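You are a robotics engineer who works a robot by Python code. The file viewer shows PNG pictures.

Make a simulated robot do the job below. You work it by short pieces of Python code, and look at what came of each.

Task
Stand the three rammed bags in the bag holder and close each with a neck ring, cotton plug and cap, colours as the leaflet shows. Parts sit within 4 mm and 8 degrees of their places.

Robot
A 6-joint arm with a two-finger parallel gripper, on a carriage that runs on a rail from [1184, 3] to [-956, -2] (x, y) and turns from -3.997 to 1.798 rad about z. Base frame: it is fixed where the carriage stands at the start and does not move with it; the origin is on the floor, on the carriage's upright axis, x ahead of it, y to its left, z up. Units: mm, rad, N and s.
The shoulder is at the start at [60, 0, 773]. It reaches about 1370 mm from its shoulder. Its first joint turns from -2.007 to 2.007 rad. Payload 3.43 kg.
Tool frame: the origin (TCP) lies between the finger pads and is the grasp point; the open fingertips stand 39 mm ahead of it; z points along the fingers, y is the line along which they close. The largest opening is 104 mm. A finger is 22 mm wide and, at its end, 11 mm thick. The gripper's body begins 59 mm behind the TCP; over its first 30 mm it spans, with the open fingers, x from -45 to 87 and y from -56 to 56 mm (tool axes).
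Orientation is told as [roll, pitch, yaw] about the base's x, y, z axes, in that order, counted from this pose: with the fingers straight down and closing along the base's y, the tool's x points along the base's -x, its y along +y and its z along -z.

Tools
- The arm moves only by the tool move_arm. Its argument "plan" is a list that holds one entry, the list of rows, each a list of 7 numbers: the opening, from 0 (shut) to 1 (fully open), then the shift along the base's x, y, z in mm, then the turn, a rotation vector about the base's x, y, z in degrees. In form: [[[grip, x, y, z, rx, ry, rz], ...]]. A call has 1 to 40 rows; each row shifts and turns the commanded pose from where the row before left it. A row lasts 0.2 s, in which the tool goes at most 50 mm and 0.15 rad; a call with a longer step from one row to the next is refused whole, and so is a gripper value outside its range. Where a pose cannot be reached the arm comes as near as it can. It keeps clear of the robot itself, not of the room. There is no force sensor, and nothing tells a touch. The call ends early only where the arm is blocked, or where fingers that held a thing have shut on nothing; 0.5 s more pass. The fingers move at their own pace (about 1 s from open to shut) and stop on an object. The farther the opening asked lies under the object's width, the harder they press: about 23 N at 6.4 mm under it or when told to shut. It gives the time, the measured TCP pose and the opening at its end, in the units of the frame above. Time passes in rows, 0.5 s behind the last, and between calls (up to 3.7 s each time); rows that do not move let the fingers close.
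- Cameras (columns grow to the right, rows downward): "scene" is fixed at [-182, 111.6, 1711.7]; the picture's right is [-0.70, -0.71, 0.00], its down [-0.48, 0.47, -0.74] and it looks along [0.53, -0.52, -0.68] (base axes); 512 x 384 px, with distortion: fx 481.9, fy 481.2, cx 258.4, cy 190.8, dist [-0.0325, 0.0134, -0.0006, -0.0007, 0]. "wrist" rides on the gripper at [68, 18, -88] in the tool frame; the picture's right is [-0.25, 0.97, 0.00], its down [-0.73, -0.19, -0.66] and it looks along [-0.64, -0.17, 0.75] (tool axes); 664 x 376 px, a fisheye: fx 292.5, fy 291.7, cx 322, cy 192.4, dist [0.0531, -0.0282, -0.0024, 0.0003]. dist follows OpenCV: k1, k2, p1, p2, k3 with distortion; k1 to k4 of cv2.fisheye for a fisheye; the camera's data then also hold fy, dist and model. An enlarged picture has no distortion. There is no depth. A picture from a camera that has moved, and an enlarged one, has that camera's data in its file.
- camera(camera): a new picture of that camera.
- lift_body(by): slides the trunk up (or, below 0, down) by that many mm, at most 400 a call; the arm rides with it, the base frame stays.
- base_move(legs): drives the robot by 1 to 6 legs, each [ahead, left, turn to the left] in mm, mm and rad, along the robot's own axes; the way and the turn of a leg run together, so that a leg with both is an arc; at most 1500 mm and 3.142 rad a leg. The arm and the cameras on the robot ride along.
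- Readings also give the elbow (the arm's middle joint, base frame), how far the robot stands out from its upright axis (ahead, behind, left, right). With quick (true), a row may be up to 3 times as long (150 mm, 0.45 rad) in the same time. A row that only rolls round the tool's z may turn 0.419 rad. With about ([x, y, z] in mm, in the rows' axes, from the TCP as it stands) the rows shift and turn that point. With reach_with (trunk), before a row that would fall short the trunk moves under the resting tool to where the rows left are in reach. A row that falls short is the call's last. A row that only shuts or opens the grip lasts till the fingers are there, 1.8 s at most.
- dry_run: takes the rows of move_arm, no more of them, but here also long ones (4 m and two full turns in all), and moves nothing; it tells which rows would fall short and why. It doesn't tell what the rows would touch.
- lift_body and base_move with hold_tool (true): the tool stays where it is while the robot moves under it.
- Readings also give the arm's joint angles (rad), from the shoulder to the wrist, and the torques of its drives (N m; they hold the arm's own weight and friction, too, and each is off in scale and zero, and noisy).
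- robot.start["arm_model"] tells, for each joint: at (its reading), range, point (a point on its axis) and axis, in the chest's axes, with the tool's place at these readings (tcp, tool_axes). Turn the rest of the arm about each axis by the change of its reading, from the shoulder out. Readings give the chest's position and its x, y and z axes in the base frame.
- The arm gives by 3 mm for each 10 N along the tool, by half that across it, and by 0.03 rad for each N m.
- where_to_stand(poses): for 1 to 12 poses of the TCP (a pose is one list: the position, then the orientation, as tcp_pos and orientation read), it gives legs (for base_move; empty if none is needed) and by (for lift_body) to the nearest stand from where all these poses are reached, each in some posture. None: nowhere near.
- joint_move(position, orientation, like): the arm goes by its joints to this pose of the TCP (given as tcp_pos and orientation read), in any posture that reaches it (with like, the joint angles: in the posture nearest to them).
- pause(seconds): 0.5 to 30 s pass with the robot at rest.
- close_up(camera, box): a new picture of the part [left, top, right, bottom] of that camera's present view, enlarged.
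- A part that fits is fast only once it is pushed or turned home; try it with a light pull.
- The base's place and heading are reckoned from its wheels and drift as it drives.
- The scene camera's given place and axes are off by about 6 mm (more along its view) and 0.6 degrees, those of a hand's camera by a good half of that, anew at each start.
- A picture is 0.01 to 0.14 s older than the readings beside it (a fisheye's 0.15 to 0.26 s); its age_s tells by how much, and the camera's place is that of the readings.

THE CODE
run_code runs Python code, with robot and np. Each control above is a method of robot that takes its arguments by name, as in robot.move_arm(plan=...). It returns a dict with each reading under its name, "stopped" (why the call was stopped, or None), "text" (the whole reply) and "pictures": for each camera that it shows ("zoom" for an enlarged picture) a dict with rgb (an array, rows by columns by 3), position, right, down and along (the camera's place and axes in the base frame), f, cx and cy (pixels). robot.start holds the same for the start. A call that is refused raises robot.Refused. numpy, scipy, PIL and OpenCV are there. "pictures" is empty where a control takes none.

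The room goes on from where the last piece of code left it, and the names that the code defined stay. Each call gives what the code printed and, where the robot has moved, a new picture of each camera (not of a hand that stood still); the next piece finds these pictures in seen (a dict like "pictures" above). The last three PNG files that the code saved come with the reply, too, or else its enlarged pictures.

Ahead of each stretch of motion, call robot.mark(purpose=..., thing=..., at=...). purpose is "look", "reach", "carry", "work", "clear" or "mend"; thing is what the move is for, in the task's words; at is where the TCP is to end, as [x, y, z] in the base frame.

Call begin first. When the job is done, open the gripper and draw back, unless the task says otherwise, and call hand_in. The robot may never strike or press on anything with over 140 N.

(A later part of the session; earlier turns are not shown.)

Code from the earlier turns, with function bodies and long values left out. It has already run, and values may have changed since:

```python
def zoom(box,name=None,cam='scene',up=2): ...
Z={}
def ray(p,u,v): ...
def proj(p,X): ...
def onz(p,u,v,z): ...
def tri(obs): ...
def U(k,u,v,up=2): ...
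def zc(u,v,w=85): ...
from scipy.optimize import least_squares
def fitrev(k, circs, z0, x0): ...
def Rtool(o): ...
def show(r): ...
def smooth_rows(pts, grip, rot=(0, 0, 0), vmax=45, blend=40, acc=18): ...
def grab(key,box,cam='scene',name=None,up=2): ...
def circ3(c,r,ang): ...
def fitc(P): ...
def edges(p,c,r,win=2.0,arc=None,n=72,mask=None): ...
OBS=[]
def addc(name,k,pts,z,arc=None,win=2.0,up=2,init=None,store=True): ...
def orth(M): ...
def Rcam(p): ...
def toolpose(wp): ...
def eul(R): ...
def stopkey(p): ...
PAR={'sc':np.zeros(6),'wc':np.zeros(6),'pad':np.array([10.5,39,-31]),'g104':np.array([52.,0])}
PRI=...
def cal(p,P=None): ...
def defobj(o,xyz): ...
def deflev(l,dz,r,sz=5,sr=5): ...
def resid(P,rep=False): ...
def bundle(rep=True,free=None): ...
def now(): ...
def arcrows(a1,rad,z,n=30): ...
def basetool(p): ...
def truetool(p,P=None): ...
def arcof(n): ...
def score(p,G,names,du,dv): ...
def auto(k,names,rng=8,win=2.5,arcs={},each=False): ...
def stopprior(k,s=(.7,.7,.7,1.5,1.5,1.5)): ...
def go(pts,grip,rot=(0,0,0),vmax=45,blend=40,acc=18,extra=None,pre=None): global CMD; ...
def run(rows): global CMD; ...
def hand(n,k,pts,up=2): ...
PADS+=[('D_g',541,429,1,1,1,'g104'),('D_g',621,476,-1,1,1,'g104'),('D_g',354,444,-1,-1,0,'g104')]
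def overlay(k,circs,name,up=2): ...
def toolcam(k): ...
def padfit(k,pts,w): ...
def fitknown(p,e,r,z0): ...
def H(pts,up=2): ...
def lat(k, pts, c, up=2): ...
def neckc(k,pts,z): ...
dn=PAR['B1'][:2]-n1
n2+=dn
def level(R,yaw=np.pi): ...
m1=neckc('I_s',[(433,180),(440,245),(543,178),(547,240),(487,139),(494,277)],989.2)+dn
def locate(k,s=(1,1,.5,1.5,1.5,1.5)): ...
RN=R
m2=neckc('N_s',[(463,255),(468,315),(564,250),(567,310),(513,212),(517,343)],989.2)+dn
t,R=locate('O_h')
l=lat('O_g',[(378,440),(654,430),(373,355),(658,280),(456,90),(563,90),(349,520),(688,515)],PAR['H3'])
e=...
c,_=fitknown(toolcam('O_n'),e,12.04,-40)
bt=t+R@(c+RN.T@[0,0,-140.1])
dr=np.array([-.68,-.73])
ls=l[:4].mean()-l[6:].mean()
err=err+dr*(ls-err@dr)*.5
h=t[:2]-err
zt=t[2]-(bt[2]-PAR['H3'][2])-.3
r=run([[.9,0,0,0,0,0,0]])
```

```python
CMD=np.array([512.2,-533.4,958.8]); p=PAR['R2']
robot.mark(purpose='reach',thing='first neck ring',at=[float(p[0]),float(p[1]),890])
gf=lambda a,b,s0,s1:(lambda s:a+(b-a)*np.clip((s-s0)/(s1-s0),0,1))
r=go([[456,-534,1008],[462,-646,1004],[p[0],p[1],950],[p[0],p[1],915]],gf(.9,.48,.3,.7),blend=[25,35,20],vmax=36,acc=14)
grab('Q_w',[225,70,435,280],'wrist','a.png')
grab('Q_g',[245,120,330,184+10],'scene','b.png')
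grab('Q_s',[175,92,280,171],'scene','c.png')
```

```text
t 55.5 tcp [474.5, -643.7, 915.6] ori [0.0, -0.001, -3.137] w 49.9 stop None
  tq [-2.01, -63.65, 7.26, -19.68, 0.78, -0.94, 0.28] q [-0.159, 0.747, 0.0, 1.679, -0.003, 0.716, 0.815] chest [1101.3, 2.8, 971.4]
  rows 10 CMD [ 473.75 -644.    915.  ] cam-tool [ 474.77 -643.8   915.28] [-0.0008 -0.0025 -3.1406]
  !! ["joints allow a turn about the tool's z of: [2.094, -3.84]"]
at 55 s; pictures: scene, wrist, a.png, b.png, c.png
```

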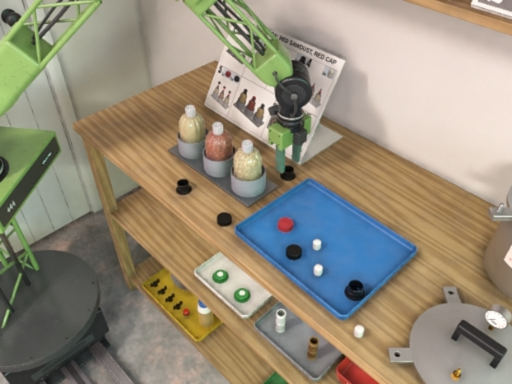

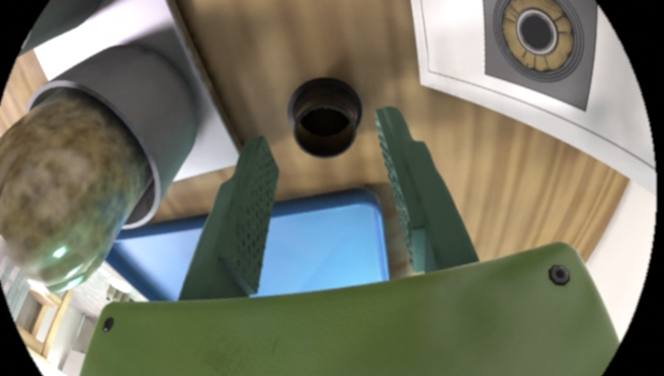

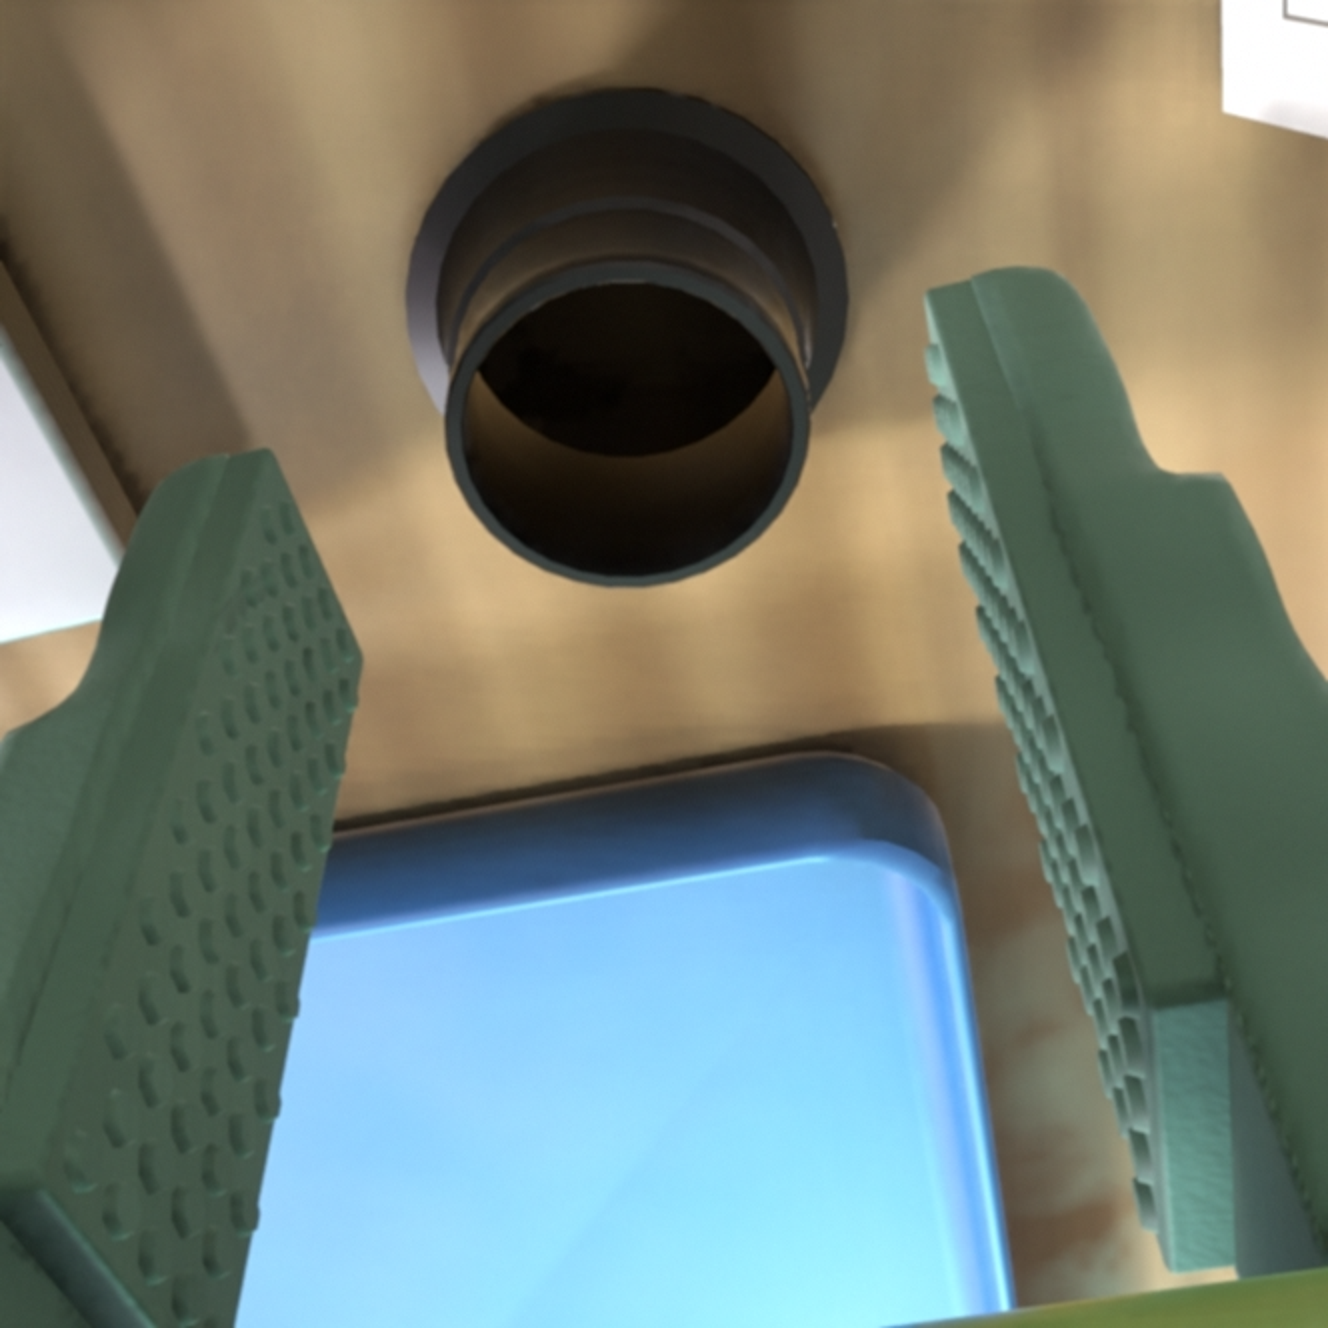

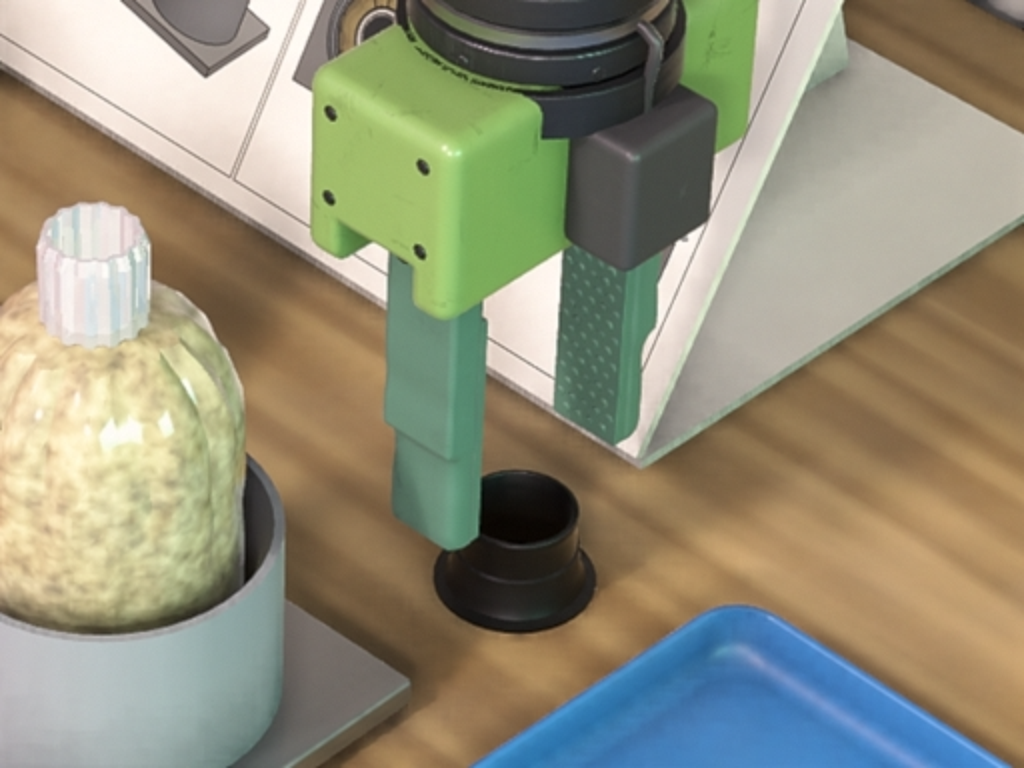

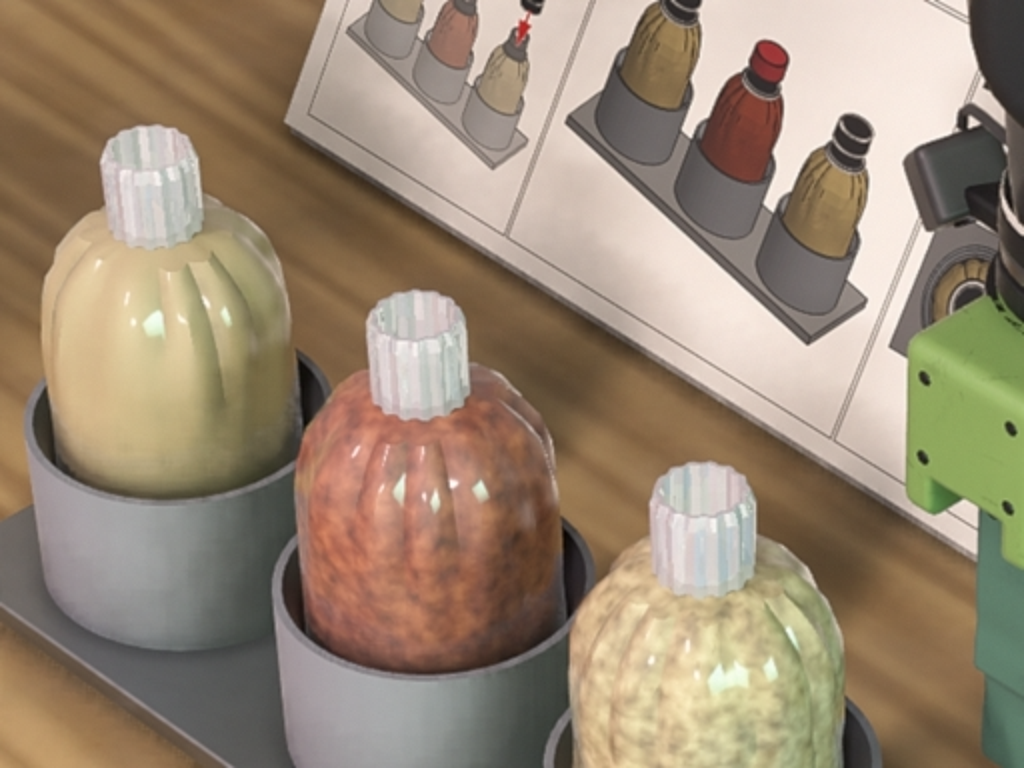

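```python
PAR['g50']=np.array([26.4,-10.]); PRI['g50']=(np.array([26.4,-10.]),np.array([1,2.]))
PADS+=[('Q_w',925,293,1,1,1,'g50'),('Q_w',272,450,1,-1,1,'g50'),('Q_w',363,660,-1,-1,1,'g50'),('Q_w',42,1192,1,-1,0,'g50'),('Q_w',1150,1008,1,1,0,'g50'),('Q_w',1172,1270,-1,1,0,'g50'),
('Q_g',555,410,1,1,1,'g50'),('Q_g',615,445,-1,1,1,'g50'),('Q_g',479,535,-1,-1,1,'g50'),('Q_g',487,320,-1,-1,0,'g50')]
addc('r2t','Q_w',[(444,425),(630,588),(810,420),(500,540),(760,535)],874.8,arc=(90,270))
addc('r2b','Q_w',[(405,300),(630,87),(849,290),(480,145),(780,145)],850.8,arc=(-100,100))
grab('Q_r1',[160,165,245,229],'scene'); auto('Q_r1',['c2b'],rng=2)
stopprior('Q_w'); bundle(rep=False); t,R=truetool(Z['Q_w']); print(t,eul(R)*1000); print('ring in tool',R.T@(PAR['R2']-t))
p=cal(Z['Q_w'])
def prof(k,pts,c,up=2):
    p=cal(Z[k]); e=H(pts,up)
    s=least_squares(lambda q:np.hypot(*(onz(p,e[:,0],e[:,1],c[2]+q[0])[:,:2]-c[:2]).T)-q[1],[10,15]); return s.x,s.fun
print('shoulder',prof('Q_w',[(630,208),(455,340),(803,335),(520,245),(745,245)],PAR['R2']))
print('cone foot',prof('Q_w',[(630,128),(436,300),(819,300),(500,180),(760,180)],PAR['R2']))
m3=neckc('Q_s',[(650,505),(652,565),(756,505),(755,565),(703,462),(704,598)],989.2)+dn; print('bag3',m3,'cup',PAR['H3'])
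```

```text
r2t Q_w n 37 xy [ 472.36 -644.77] dia 31.26 rms 0.02
r2b Q_w n 39 xy [ 472.14 -644.87] dia 42.59 rms 0.08
c2b Q_r1 shift 0 0 n 27 xy [ 465.73 -407.74] dia 37.47 rms 0.07
cost 109.13403301266248
sc [-1.72  0.51  9.14  0.02  0.7  -1.66] +- [1.41 1.06 1.87 0.79 1.07 0.86]
wc [-0.36  0.24 -1.55  2.53 -4.83 -3.13] +- [0.14 0.31 0.41 0.89 1.   0.92]
pad [ 10.63  39.   -30.68] +- [0.07 0.4  0.44]
g104 [53.42  0.  ] +- [0.12 0.01]
Lrim [52.   44.59] +- [0.18 0.07]
Lcupb [ 0.   44.55] +- [0.01 0.09]
Lrt [24.49 15.7 ] +- [0.26 0.05]
Lrb [ 0.47 21.33] +- [0.24 0.05]
Lct [14.28 18.2 ] +- [0.26 0.06]
Lcb [ 0.15 18.96] +- [0.24 0.09]
H1 [ 732.59 -530.62  860.31] +- [0.51 0.44 0.57]
H2 [ 622.52 -531.86  860.33] +- [0.41 0.37 0.57]
H3 [ 512.42 -533.08  860.33] +- [0.35 0.34 0.57]
R1 [ 627.59 -407.79  849.98] +- [0.46 0.44 0.6 ]
R2 [ 473.83 -643.82  850.03] +- [0.36 0.35 0.6 ]
R3 [ 112.26 -462.74  854.05] +- [0.66 0.64 0.61]
C2 [ 466.14 -407.75  849.98] +- [0.41 0.43 0.6 ]
CR [ 346.78 -498.24  854.03] +- [0.41 0.41 0.6 ]
C1 [ 274.76 -449.32  854.01] +- [0.49 0.49 0.6 ]
st839.5_-535.1_1178.6 [ 1.35 -0.98  0.42  0.51 -1.12  6.61] +- [0.56 0.49 0.36 0.74 0.79 0.74]
st918.3_69.6_1233.9 [ 0.  0. -0.  0. -0.  0.] +- [0.4 0.4 0.4 1.5 1.5 1.5]
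st804.2_-541.8_1175.5 [ 1.59  0.37 -0.45  1.56 -2.71  0.52] +- [0.52 0.47 0.37 0.79 0.86 0.75]
st796.6_-540.0_1174.6 [-0.03 -0.17 -0.5  -0.06 -1.26  0.27] +- [0.51 0.45 0.35 0.74 0.82 0.72]
Lnt [-0.   12.04] +- [0.01 0.07]
B1 [ 248.05 -607.83  994.19] +- [0.49 0.49 0.57]
B2 [ 141. -603.  995.] +- [50. 50. 50.]
BR [ 351. -607.  995.] +- [50. 50. 50.]
st310.4_-623.2_1136.3 [ 0.5   1.35 -0.65  1.37 -2.   -0.87] +- [0.5  0.52 0.4  1.47 1.52 1.37]
st314.8_-629.3_1040.7 [-0.39 -0.5   0.09  0.18  0.43  0.3 ] +- [0.49 0.47 0.42 1.38 1.39 1.24]
st802.1_-548.4_1114.0 [-0.9  -0.65 -0.02  0.05  0.66  0.29] +- [0.52 0.46 0.4  1.31 1.08 0.85]
st801.9_-550.4_1047.1 [ 0.57 -0.15  0.74  0.16 -0.12 -0.  ] +- [0.52 0.44 0.64 1.33 1.18 1.5 ]
st421.5_-628.0_1040.7 [-0.17 -0.85 -0.48 -0.35  0.17  0.05] +- [0.46 0.43 0.46 1.38 1.3  1.18]
st690.0_-550.6_1114.4 [ 0.08 -0.27  0.26  0.21  0.51  0.82] +- [0.43 0.4  0.51 1.26 1.16 1.03]
st691.8_-549.5_1046.5 [-0.31  0.37  1.95  0.47 -0.04 -0.  ] +- [0.41 0.38 0.64 1.36 1.18 1.5 ]
st212.5_-622.2_1040.6 [ 0.  0.  0. -0.  0.  0.] +- [1.  1.  0.5 1.5 1.5 1.5]
st581.4_-551.5_1111.3 [-1.85  0.39  0.43 -0.39  1.4  -1.14] +- [0.38 0.4  0.39 1.38 1.26 1.13]
g50 [ 26.05 -10.29] +- [0.1  0.18]
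st543.1_-661.7_1003.1 [ 0.68 -0.06 -0.75  0.12 -0.08 -0.02] +- [0.36 0.35 0.37 1.39 1.43 1.48]
[ 475.24 -643.78  914.77] [   -0.52    -1.64 -3138.84]
ring in tool [-1.31  0.06 64.74]
shoulder (array([14.7 , 16.11]), array([ 0.02, -0.23,  0.22, -0.27,  0.26]))
cone foot (array([ 2.8 , 18.35]), array([ 0.2 , -0.05,  0.11, -0.3 ,  0.03]))
bag3 [ 513.54 -532.55] cup [ 512.42 -533.08  860.33]
at 55 s; pictures: 310_zoom.png
```

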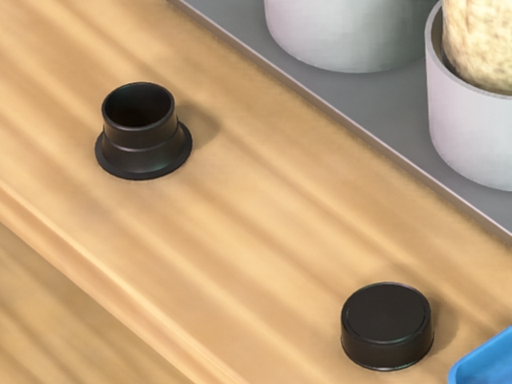

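```python
CMD=t.copy(); p=PAR['R2']
robot.mark(purpose='reach',thing='first neck ring',at=[float(p[0]),float(p[1]),890.5])
r=go([[p[0],p[1],890.5]],.48,vmax=12,acc=8,extra=[[0,0,0,0,0,0,0]])
grab('R_w',[255,85,395,225],'wrist','a.png',up=1.5); grab('R_g',[245,130,330,194],'scene')
assert 28<r['gripper_width']<34
robot.mark(purpose='carry',thing='first neck ring',at=[*map(float,m1),1018])
r=go([[p[0],p[1],1000],[500,-630,1065],[*m1,1062],[*m1,1049]],0,blend=[40,60,12],vmax=42,acc=13)
grab('S_w',[255,45,395,205],'wrist','b.png')
grab('S_g',[148,68,233,132],'scene','c.png')
```

```text
t 57.3 tcp [473.6, -643.8, 889.3] ori [0.0, -0.003, -3.137] w 29.9 stop None
  tq [-3.27, -63.17, 8.35, -17.2, 0.67, -0.05, 0.04] q [-0.157, 0.771, 0.0, 1.689, -0.003, 0.679, 0.815] chest [1101.3, 2.8, 971.4]
  rows 5 CMD [ 473.83 -643.82  890.5 ] cam-tool [ 473.42 -644.82  889.47] [ 0.0003 -0.0026 -3.1387]
  !! ["joints allow a turn about the tool's z of: [2.094, -3.84]"]
t 60.5 tcp [734.7, -530.9, 1048.9] ori [-0.001, -0.001, -3.137] w 29.9 stop None
  tq [-2.25, -39.01, 8.15, -17.23, 0.85, -0.87, 0.3] q [-0.347, 0.347, 0.0, 2.154, -0.003, 0.642, 1.004] chest [1101.2, 2.8, 971.4]
  rows 14 CMD [ 733.33 -531.38 1049.  ] cam-tool [ 734.07 -530.65 1048.51] [-0.0017 -0.0011 -3.1401]
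  !! ["joints allow a turn about the tool's z of: [1.92, -4.014]"]
at 61 s; pictures: scene, wrist, a.png, b.png, c.png
```

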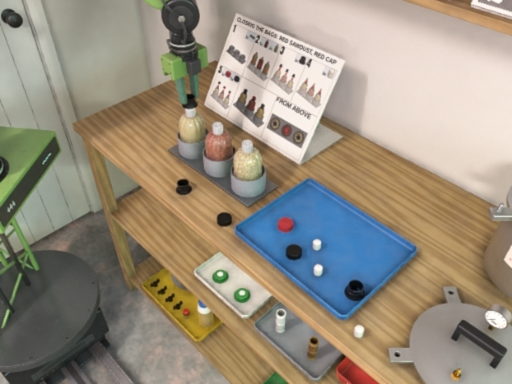

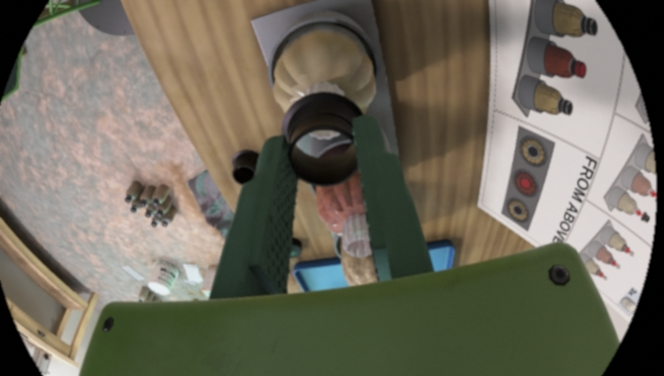

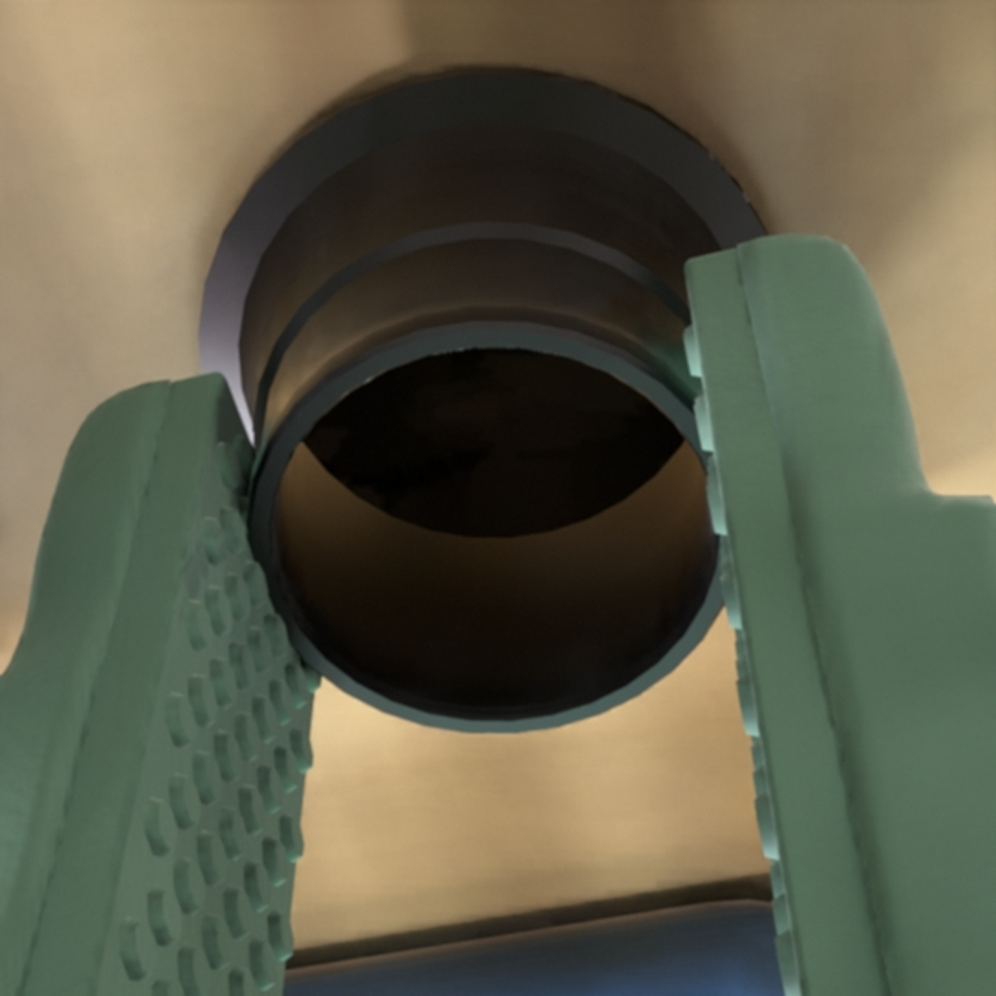

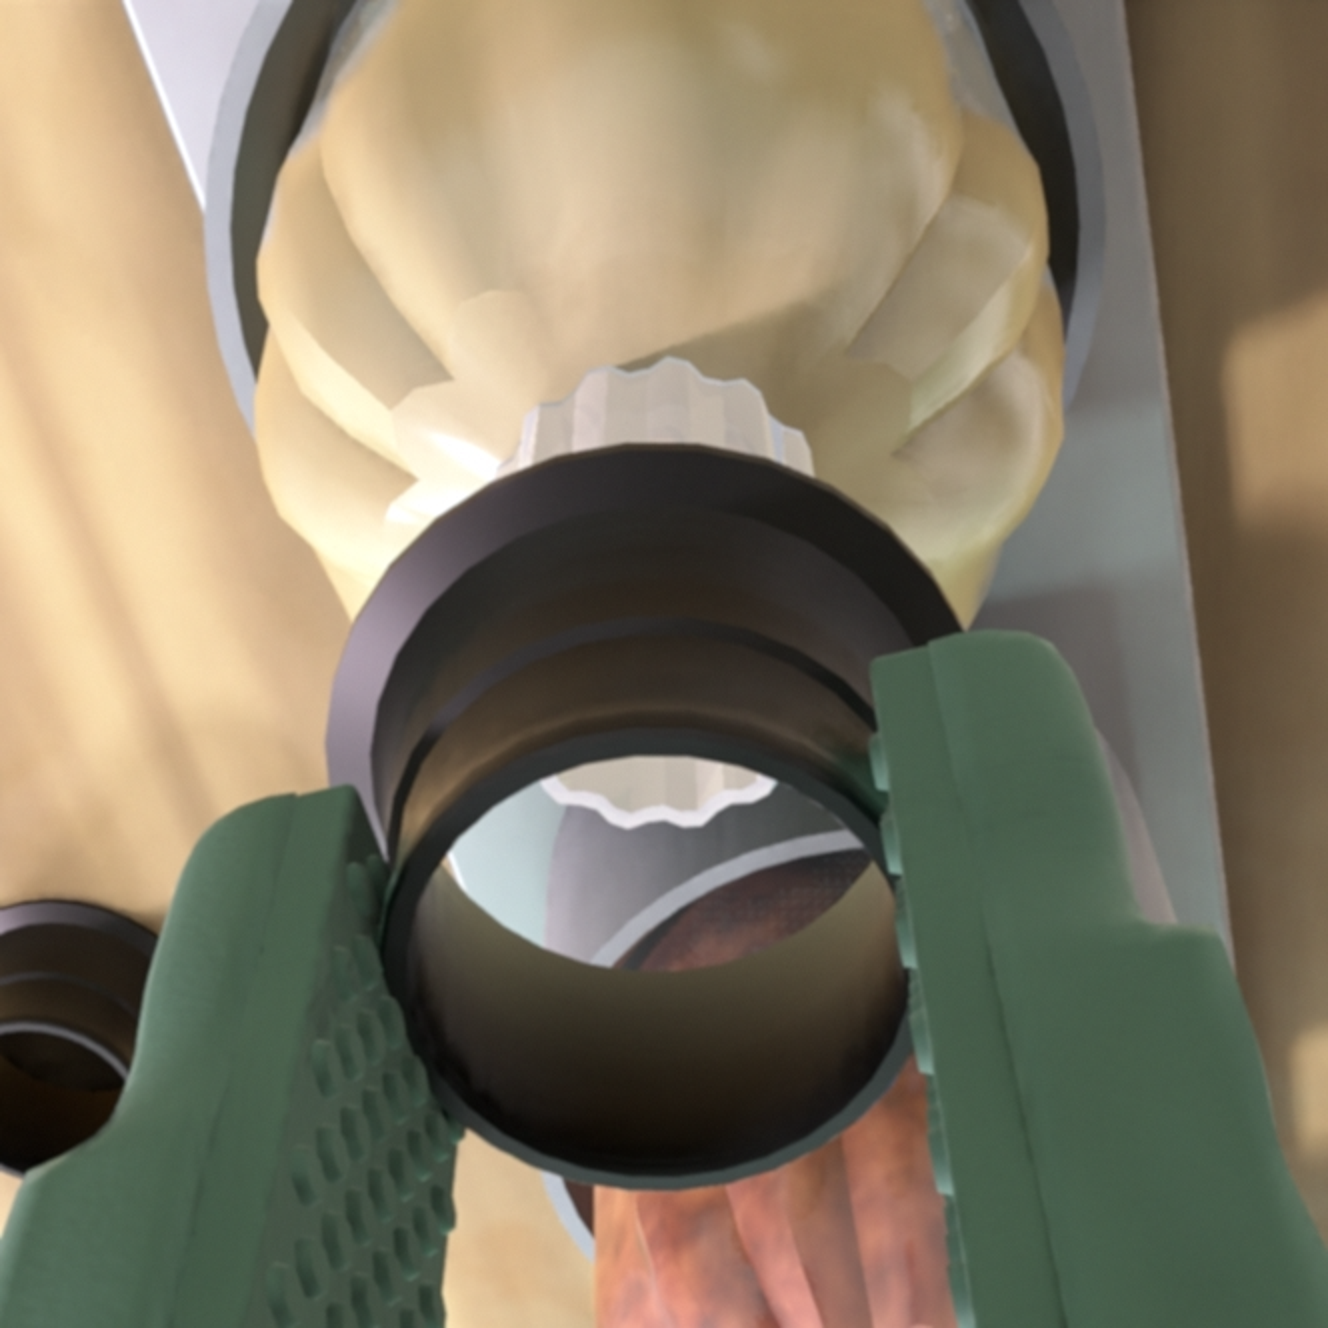

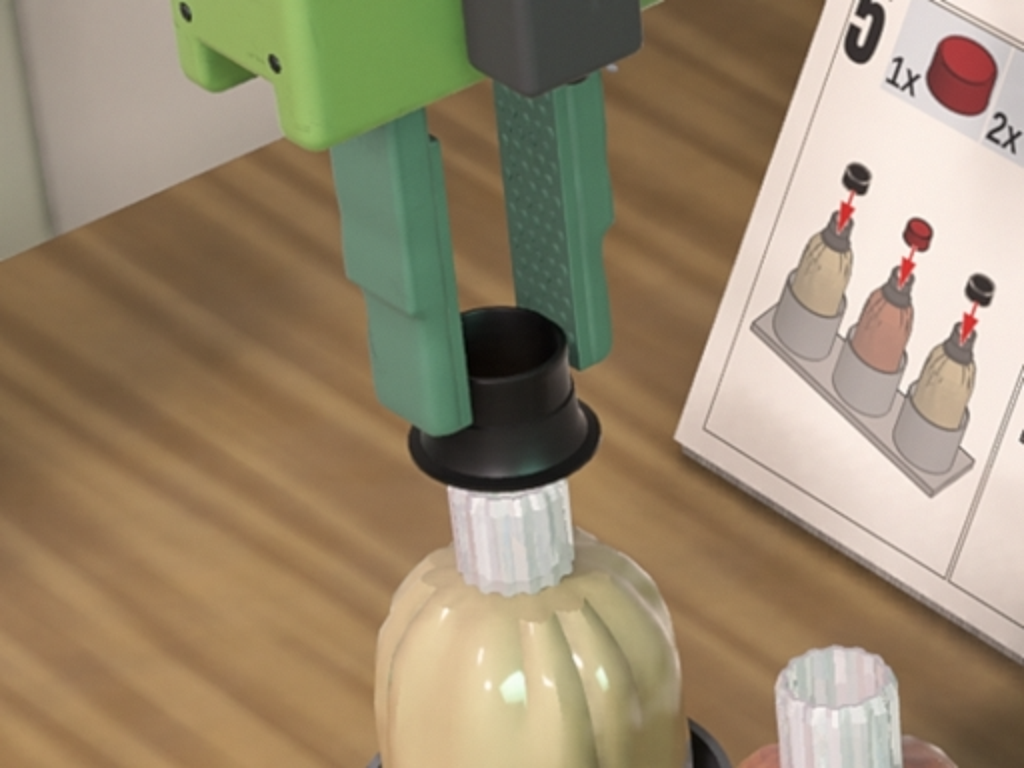

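```python
def refine(k,pts,z,arc,up=2,win=2.5):
    p=cal(Z[k]); e=H(pts,up); q,_=fitc(onz(p,e[:,0],e[:,1],z))
    for w in (win,1.8):
        e=edges(p,[q[0],q[1],z],q[2],w,arc); q,f=fitc(onz(p,e[:,0],e[:,1],z))
    return e[np.abs(f)<max(3.7*np.median(np.abs(f)),.08)]
def fitobj(obs,c0,zs=50):
    # obs: (pic, points, dz, r); upright body of revolution
    C={o[0]:cal(Z[o[0]]) for o in obs}
    def f(c):
        return np.concatenate([(np.hypot(*(onz(C[k],e[:,0],e[:,1],c[2]+dz)[:,:2]-c[:2]).T)-r)*np.sqrt(5/len(e)) for k,e,dz,r in obs]+[[(c[2]-c0[2])/zs*.15]])
    s=least_squares(f,np.array(c0,float)); return s.x,np.sqrt((s.fun**2).sum()/5/len(obs)).round(2)
grab('S_h',[255,0,400,100],'wrist'); auto('S_h',['h1','h1b'],arcs={'h1':(-80,80),'h1b':(-45,45)},rng=12); t,R=locate('S_h')
zr=t[2]-39.3
ow=[('S_w',refine('S_w',[(480,1140),(560,1178),(660,1191),(780,1166),(880,1090)],zr+24.5,(130,230)),24.5,15.68),('S_w',refine('S_w',[(326,750),(400,555),(650,443),(880,520),(955,610)],zr+.5,(-65,65)),.5,21.3)]
os_=[('S_g',refine('S_g',[(408,440),(440,478),(505,492),(570,473),(601,430)],zr+.5,(-90,90)),.5,21.33),('S_g',refine('S_g',[(470,312),(505,306),(545,318),(567,345)],zr+24.5,(100,205)),24.5,15.7)]
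rw=fitobj(ow,[*t[:2],zr]); print('ring wrist',rw,R.T@(rw[0]-t)); print('ring wrist z fixed',fitobj(ow,[*t[:2],zr],.01)); print('ring scene',fitobj(os_,[*t[:2],zr],.01)); print('both',fitobj(ow+os_,[*t[:2],zr]))
print('neck base prof',prof('D_b1',[(503,762),(577,713),(672,702),(755,730),(815,790)],PAR['B1']))
NT=PAR['H1'][2]+PAR['B1'][2]-PAR['C1'][2]; print(NT)
nw=[('S_w',H([(558,804),(627,828),(699,827),(763,801)]),0,12.04),('S_w',H([(533,408),(597,369),(673,357),(747,380),(800,429)]),-22.9,13.4)]
print('neck wrist',fitobj(nw,[*m1,NT],.01),fitobj(nw[:1],[*m1,NT],.01),m1)
print(lat('S_g',[(408,440),(601,430),(452,510),(571,505),(456,560),(574,555)],m1).reshape(-1,2).mean(1))
```

```text
h1 S_h shift -3 -2 n 29 xy [ 733.52 -530.32] dia 88.11 rms 0.04
h1b S_h shift -3 -2 n 19 xy [ 733.35 -530.22] dia 88.56 rms 0.04
h1 S_h rms mm 0.17 | h1b S_h rms mm 0.07 | 
cost 22.9401760095948
st802.3_-548.6_1136.4 [-0.13 -0.5   0.78  0.08  1.34  0.  ] +- [0.21 0.22 0.57 1.31 1.21 1.5 ]
tool [ 734.41 -531.34 1049.58] [   -1.43    -2.4  -3138.53]
ring wrist (array([ 734.44, -531.38, 1010.29]), np.float64(0.04)) [ 0.12  0.1  39.3 ]
ring wrist z fixed (array([ 734.44, -531.38, 1010.28]), np.float64(0.04))
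ring scene (array([ 731.25, -529.5 , 1010.28]), np.float64(0.28))
both (array([ 733.43, -531.06, 1008.68]), np.float64(0.35))
neck base prof (array([-23.73,  13.33]), array([-0.16, -0.02,  0.02,  0.11,  0.05]))
1000.4893027624771
neck wrist (array([ 735.46, -531.75, 1000.49]), np.float64(0.07)) (array([ 735.47, -531.81, 1000.49]), np.float64(0.06)) [ 733.33 -531.38]
[-0.11 -0.37 -0.82]
at 61 s; pictures: 327_zoom.png
```

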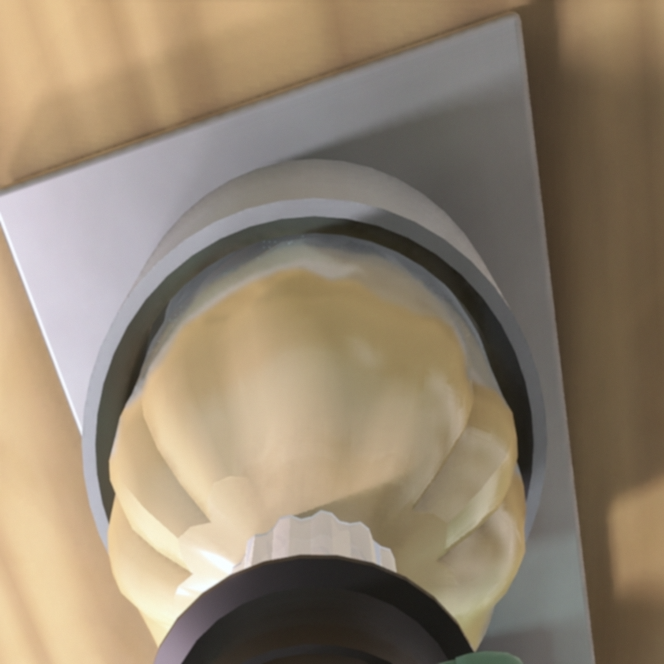

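```python
CMD=np.array([734.4,-531.3,1048.9]); h=CMD[:2]+[1.3,-.45]
robot.mark(purpose='work',thing='first neck ring',at=[*map(float,h),1014])
r=go([[*h,1042],[*h,1014.5]],0,vmax=6,acc=5,blend=3)
grab('T_w',[255,45,395,205],'wrist','a.png')
grab('T_g',[148,80,233,144],'scene','b.png')
```

```text
t 62.2 tcp [735.9, -531.5, 1016.2] ori [0.0, -0.006, -3.142] w 29.9 stop None
  tq [-3.28, -38.05, 9.04, -16.25, 0.83, -0.62, 0.37] q [-0.349, 0.386, 0.0, 2.187, -0.007, 0.567, 1.011] chest [1101.2, 2.9, 971.5]
  rows 7 CMD [ 735.7  -531.75 1014.5 ] cam-tool [ 735.27 -531.57 1016.46] [ 0.0001 -0.0053 -3.1378]
  !! ["joints allow a turn about the tool's z of: [1.92, -4.014]"]
at 62 s; pictures: scene, wrist, a.png, b.png
```

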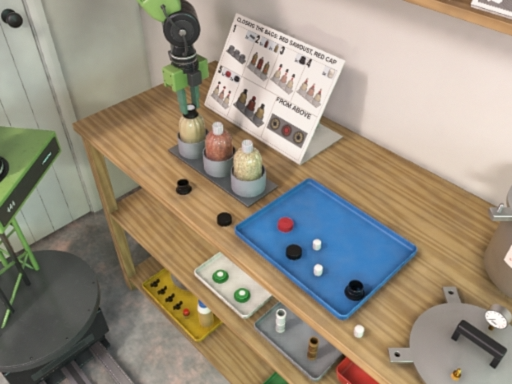

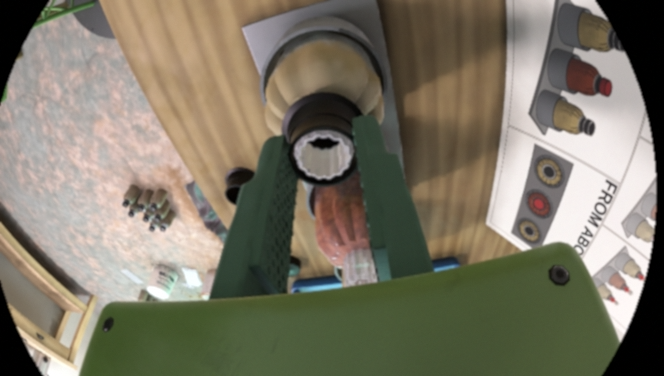

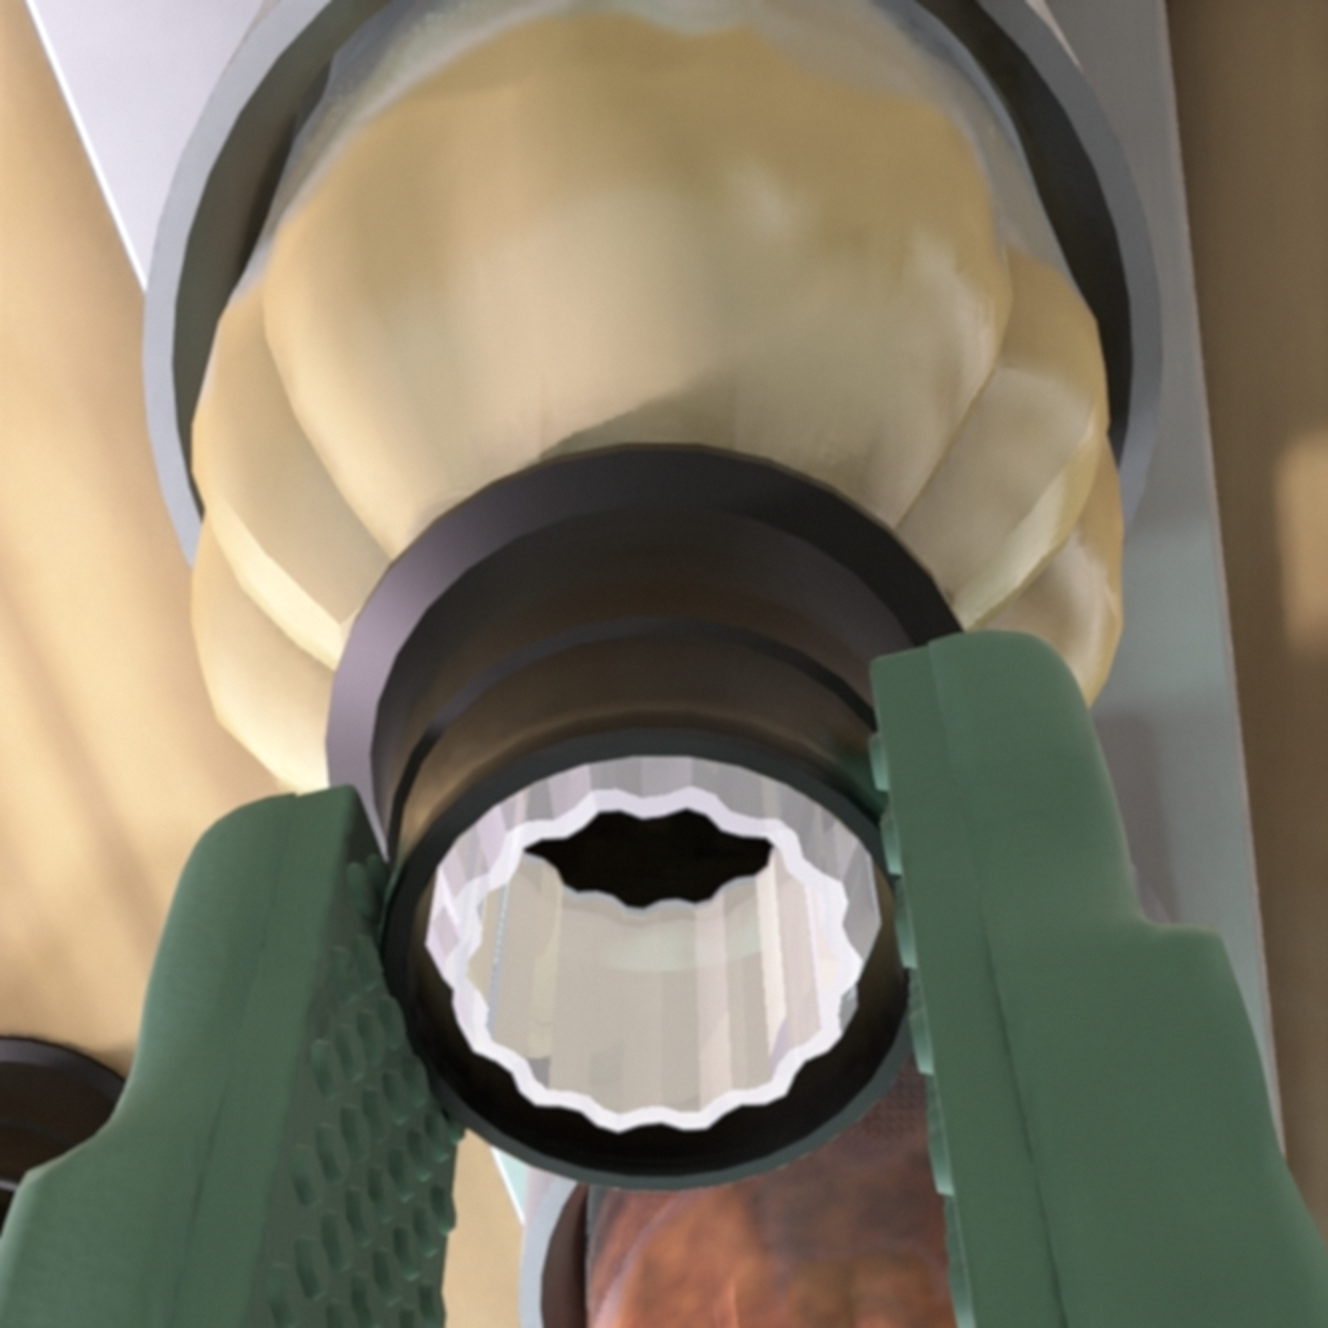

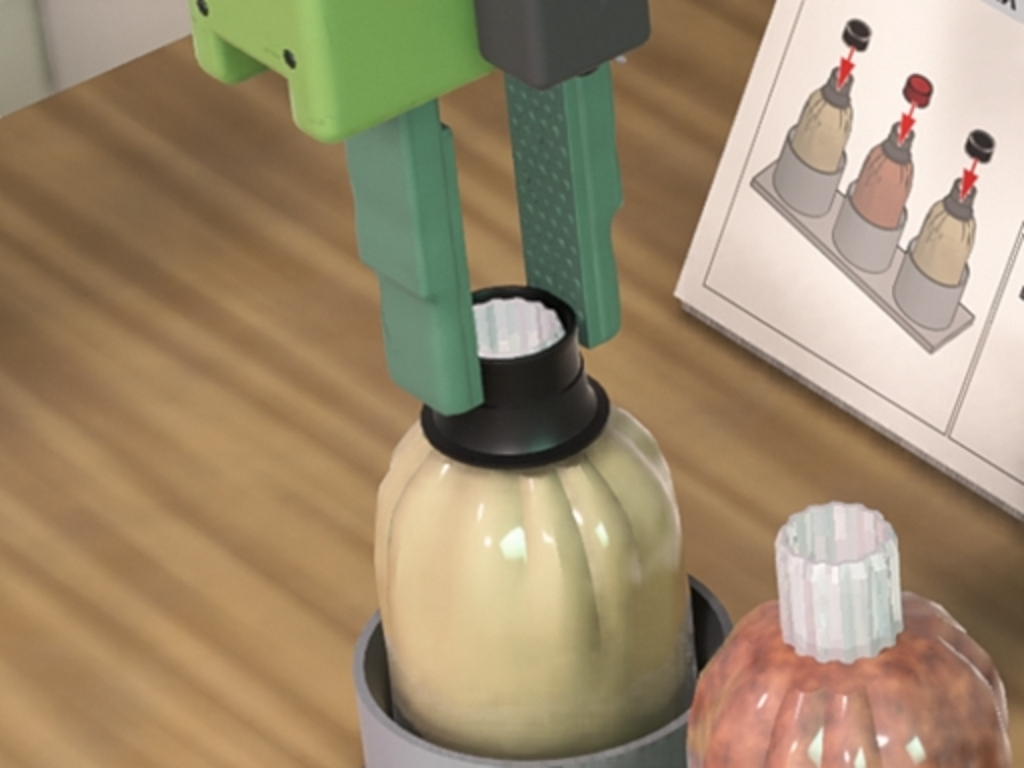

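```python
e=H([(605,789),(692,786),(778,818),(843,883),(866,968),(846,1042),(781,1102),(700,1129),(618,1132),(535,1108),(470,1049),(446,972),(458,898),(515,828)])
print('neck in tool',fitknown(toolcam('T_w'),e,12.04,15))
robot.mark(purpose='work',thing='first neck ring',at=[*map(float,h),1014])
r=run([[0,0,0,-2.5,0,0,0],[0,0,0,-2.5,0,0,0]])
grab('U_w',[255,45,395,205],'wrist','a.png')
grab('U_g',[148,80,233,144],'scene','b.png')
```

```text
neck in tool (array([-0.18, -0.09, 15.86]), np.float64(0.11910564510804024))
t 62.7 tcp [735.9, -531.5, 1016.1] ori [0.0, -0.006, -3.142] w 29.9 stop None
  tq [-3.0, -30.68, 9.34, -10.43, 1.38, -0.91, 0.22] q [-0.349, 0.387, 0.0, 2.185, -0.009, 0.567, 1.012] chest [1101.4, 3.2, 971.8]
  rows 2 CMD [ 735.7  -531.75 1009.5 ] cam-tool [ 735.29 -531.57 1016.42] [-0.0001 -0.0061 -3.1376]
  !! ["joints allow a turn about the tool's z of: [1.92, -4.014]"]
at 63 s; pictures: scene, wrist, a.png, b.png
```

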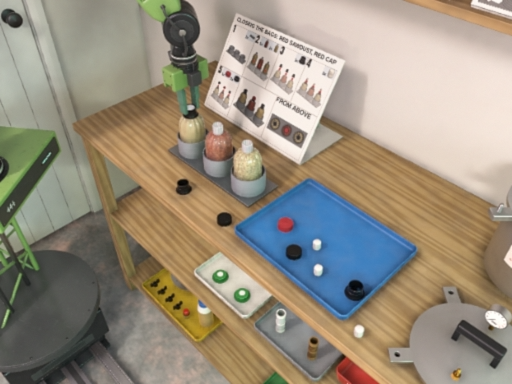

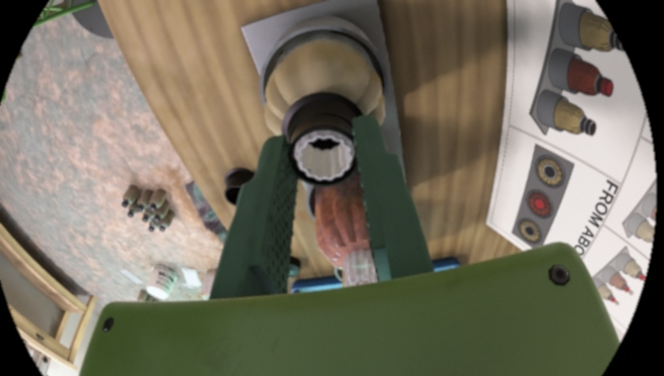

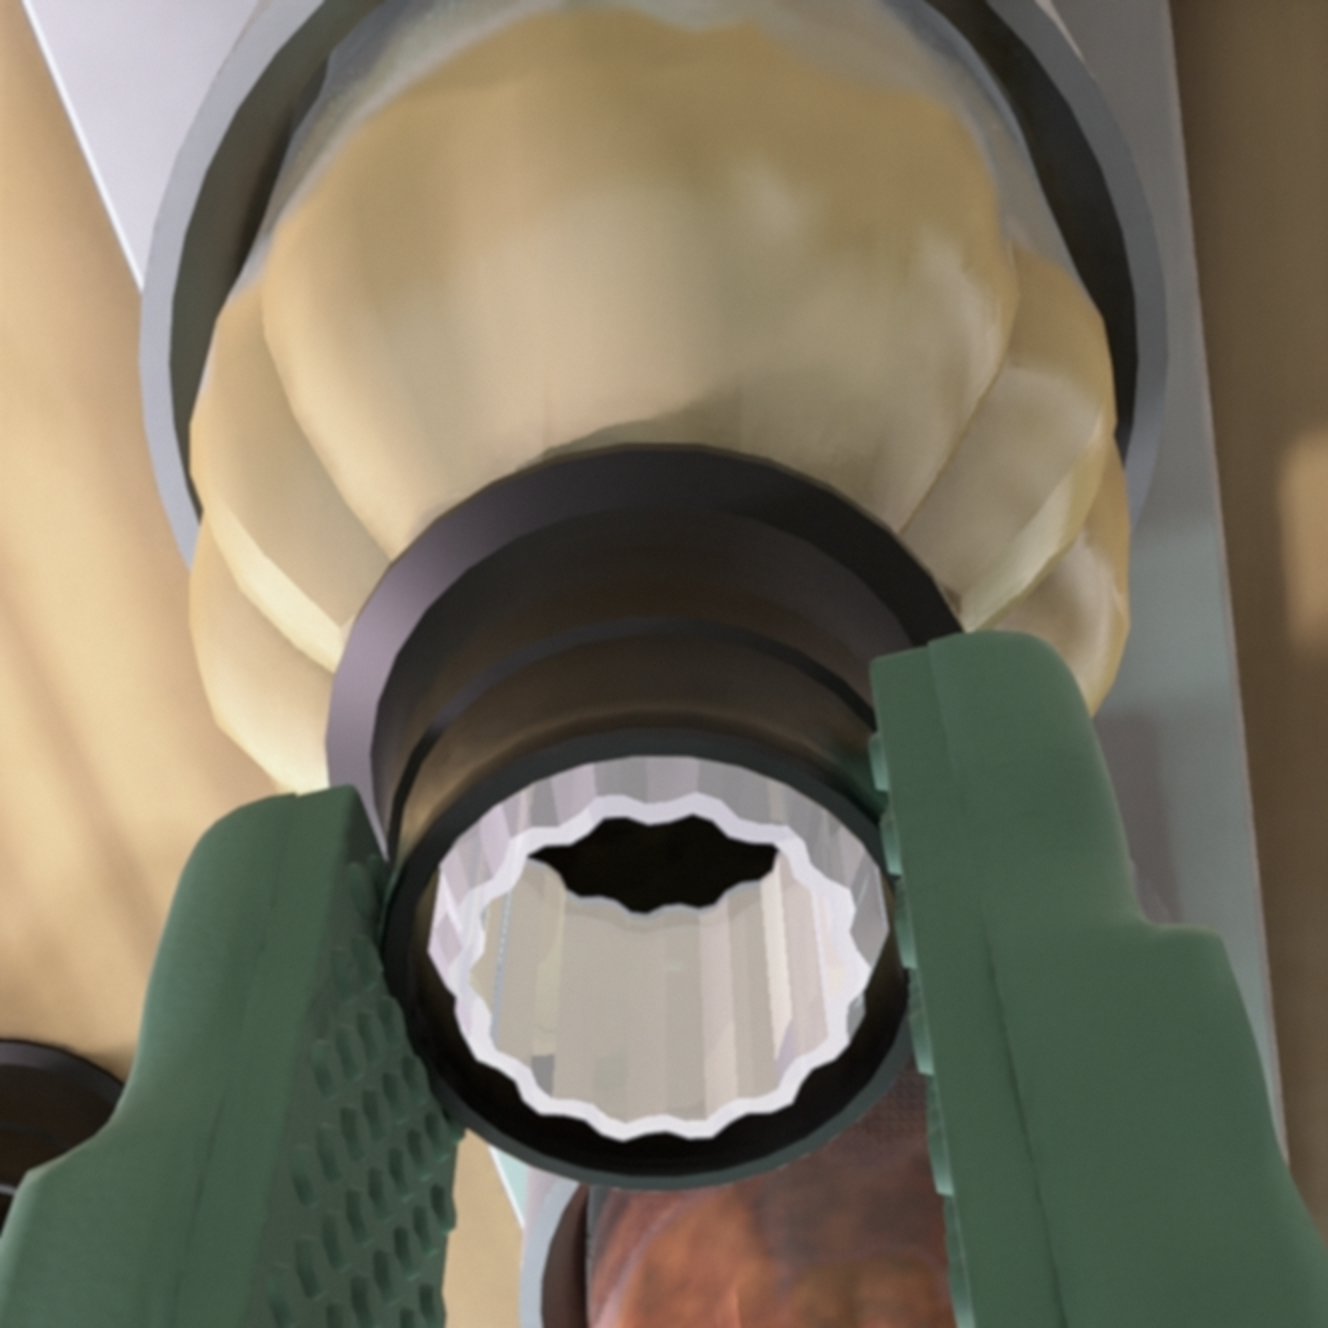

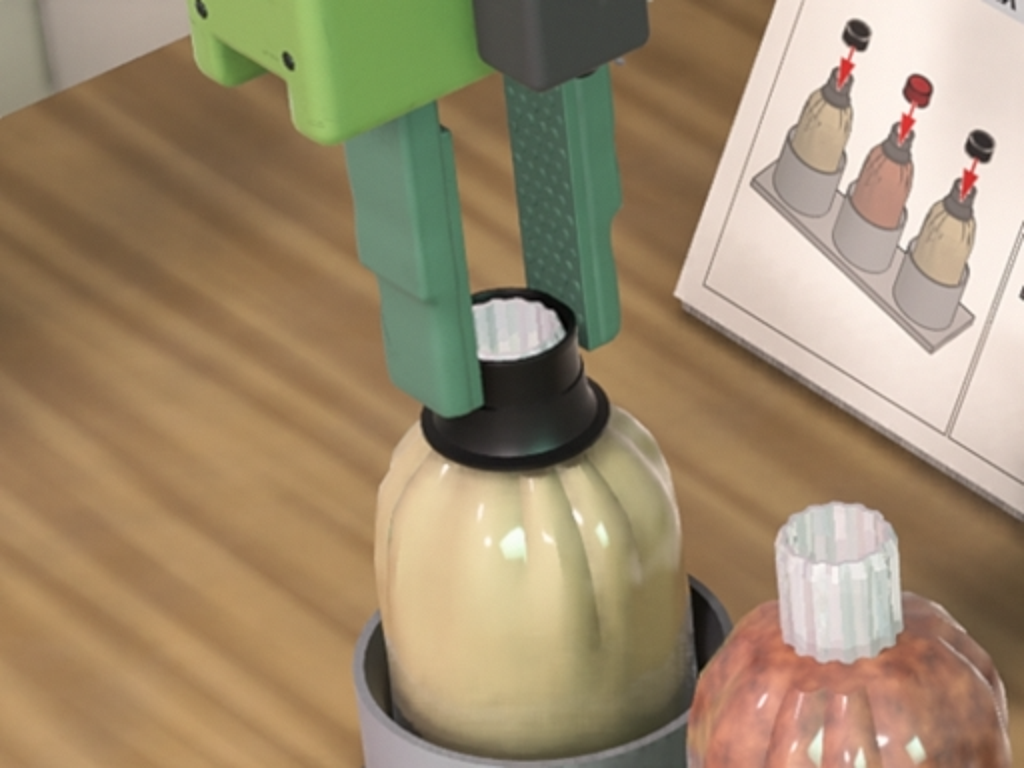

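```python
robot.mark(purpose='work',thing='first neck ring',at=[*map(float,h),1018.5])
r=run([[0,0,0,5,0,0,0],[0,0,0,4,0,0,0]])
grab('V_w',[255,45,395,205],'wrist','a.png')
grab('V_g',[148,80,233,144],'scene','b.png')
```

```text
t 63.6 tcp [735.2, -531.5, 1016.9] ori [-0.002, -0.005, -3.14] w 29.9 stop None
  tq [-1.12, -44.44, 8.13, -18.44, 0.91, -0.58, 0.29] q [-0.349, 0.384, 0.0, 2.185, -0.007, 0.572, 1.011] chest [1101.2, 2.8, 971.2]
  rows 2 CMD [ 735.7  -531.75 1018.5 ] cam-tool [ 734.43 -530.75 1016.25] [-0.0012 -0.0049 -3.1394]
  !! ["joints allow a turn about the tool's z of: [1.92, -4.014]"]
at 64 s; pictures: scene, wrist, a.png, b.png
```

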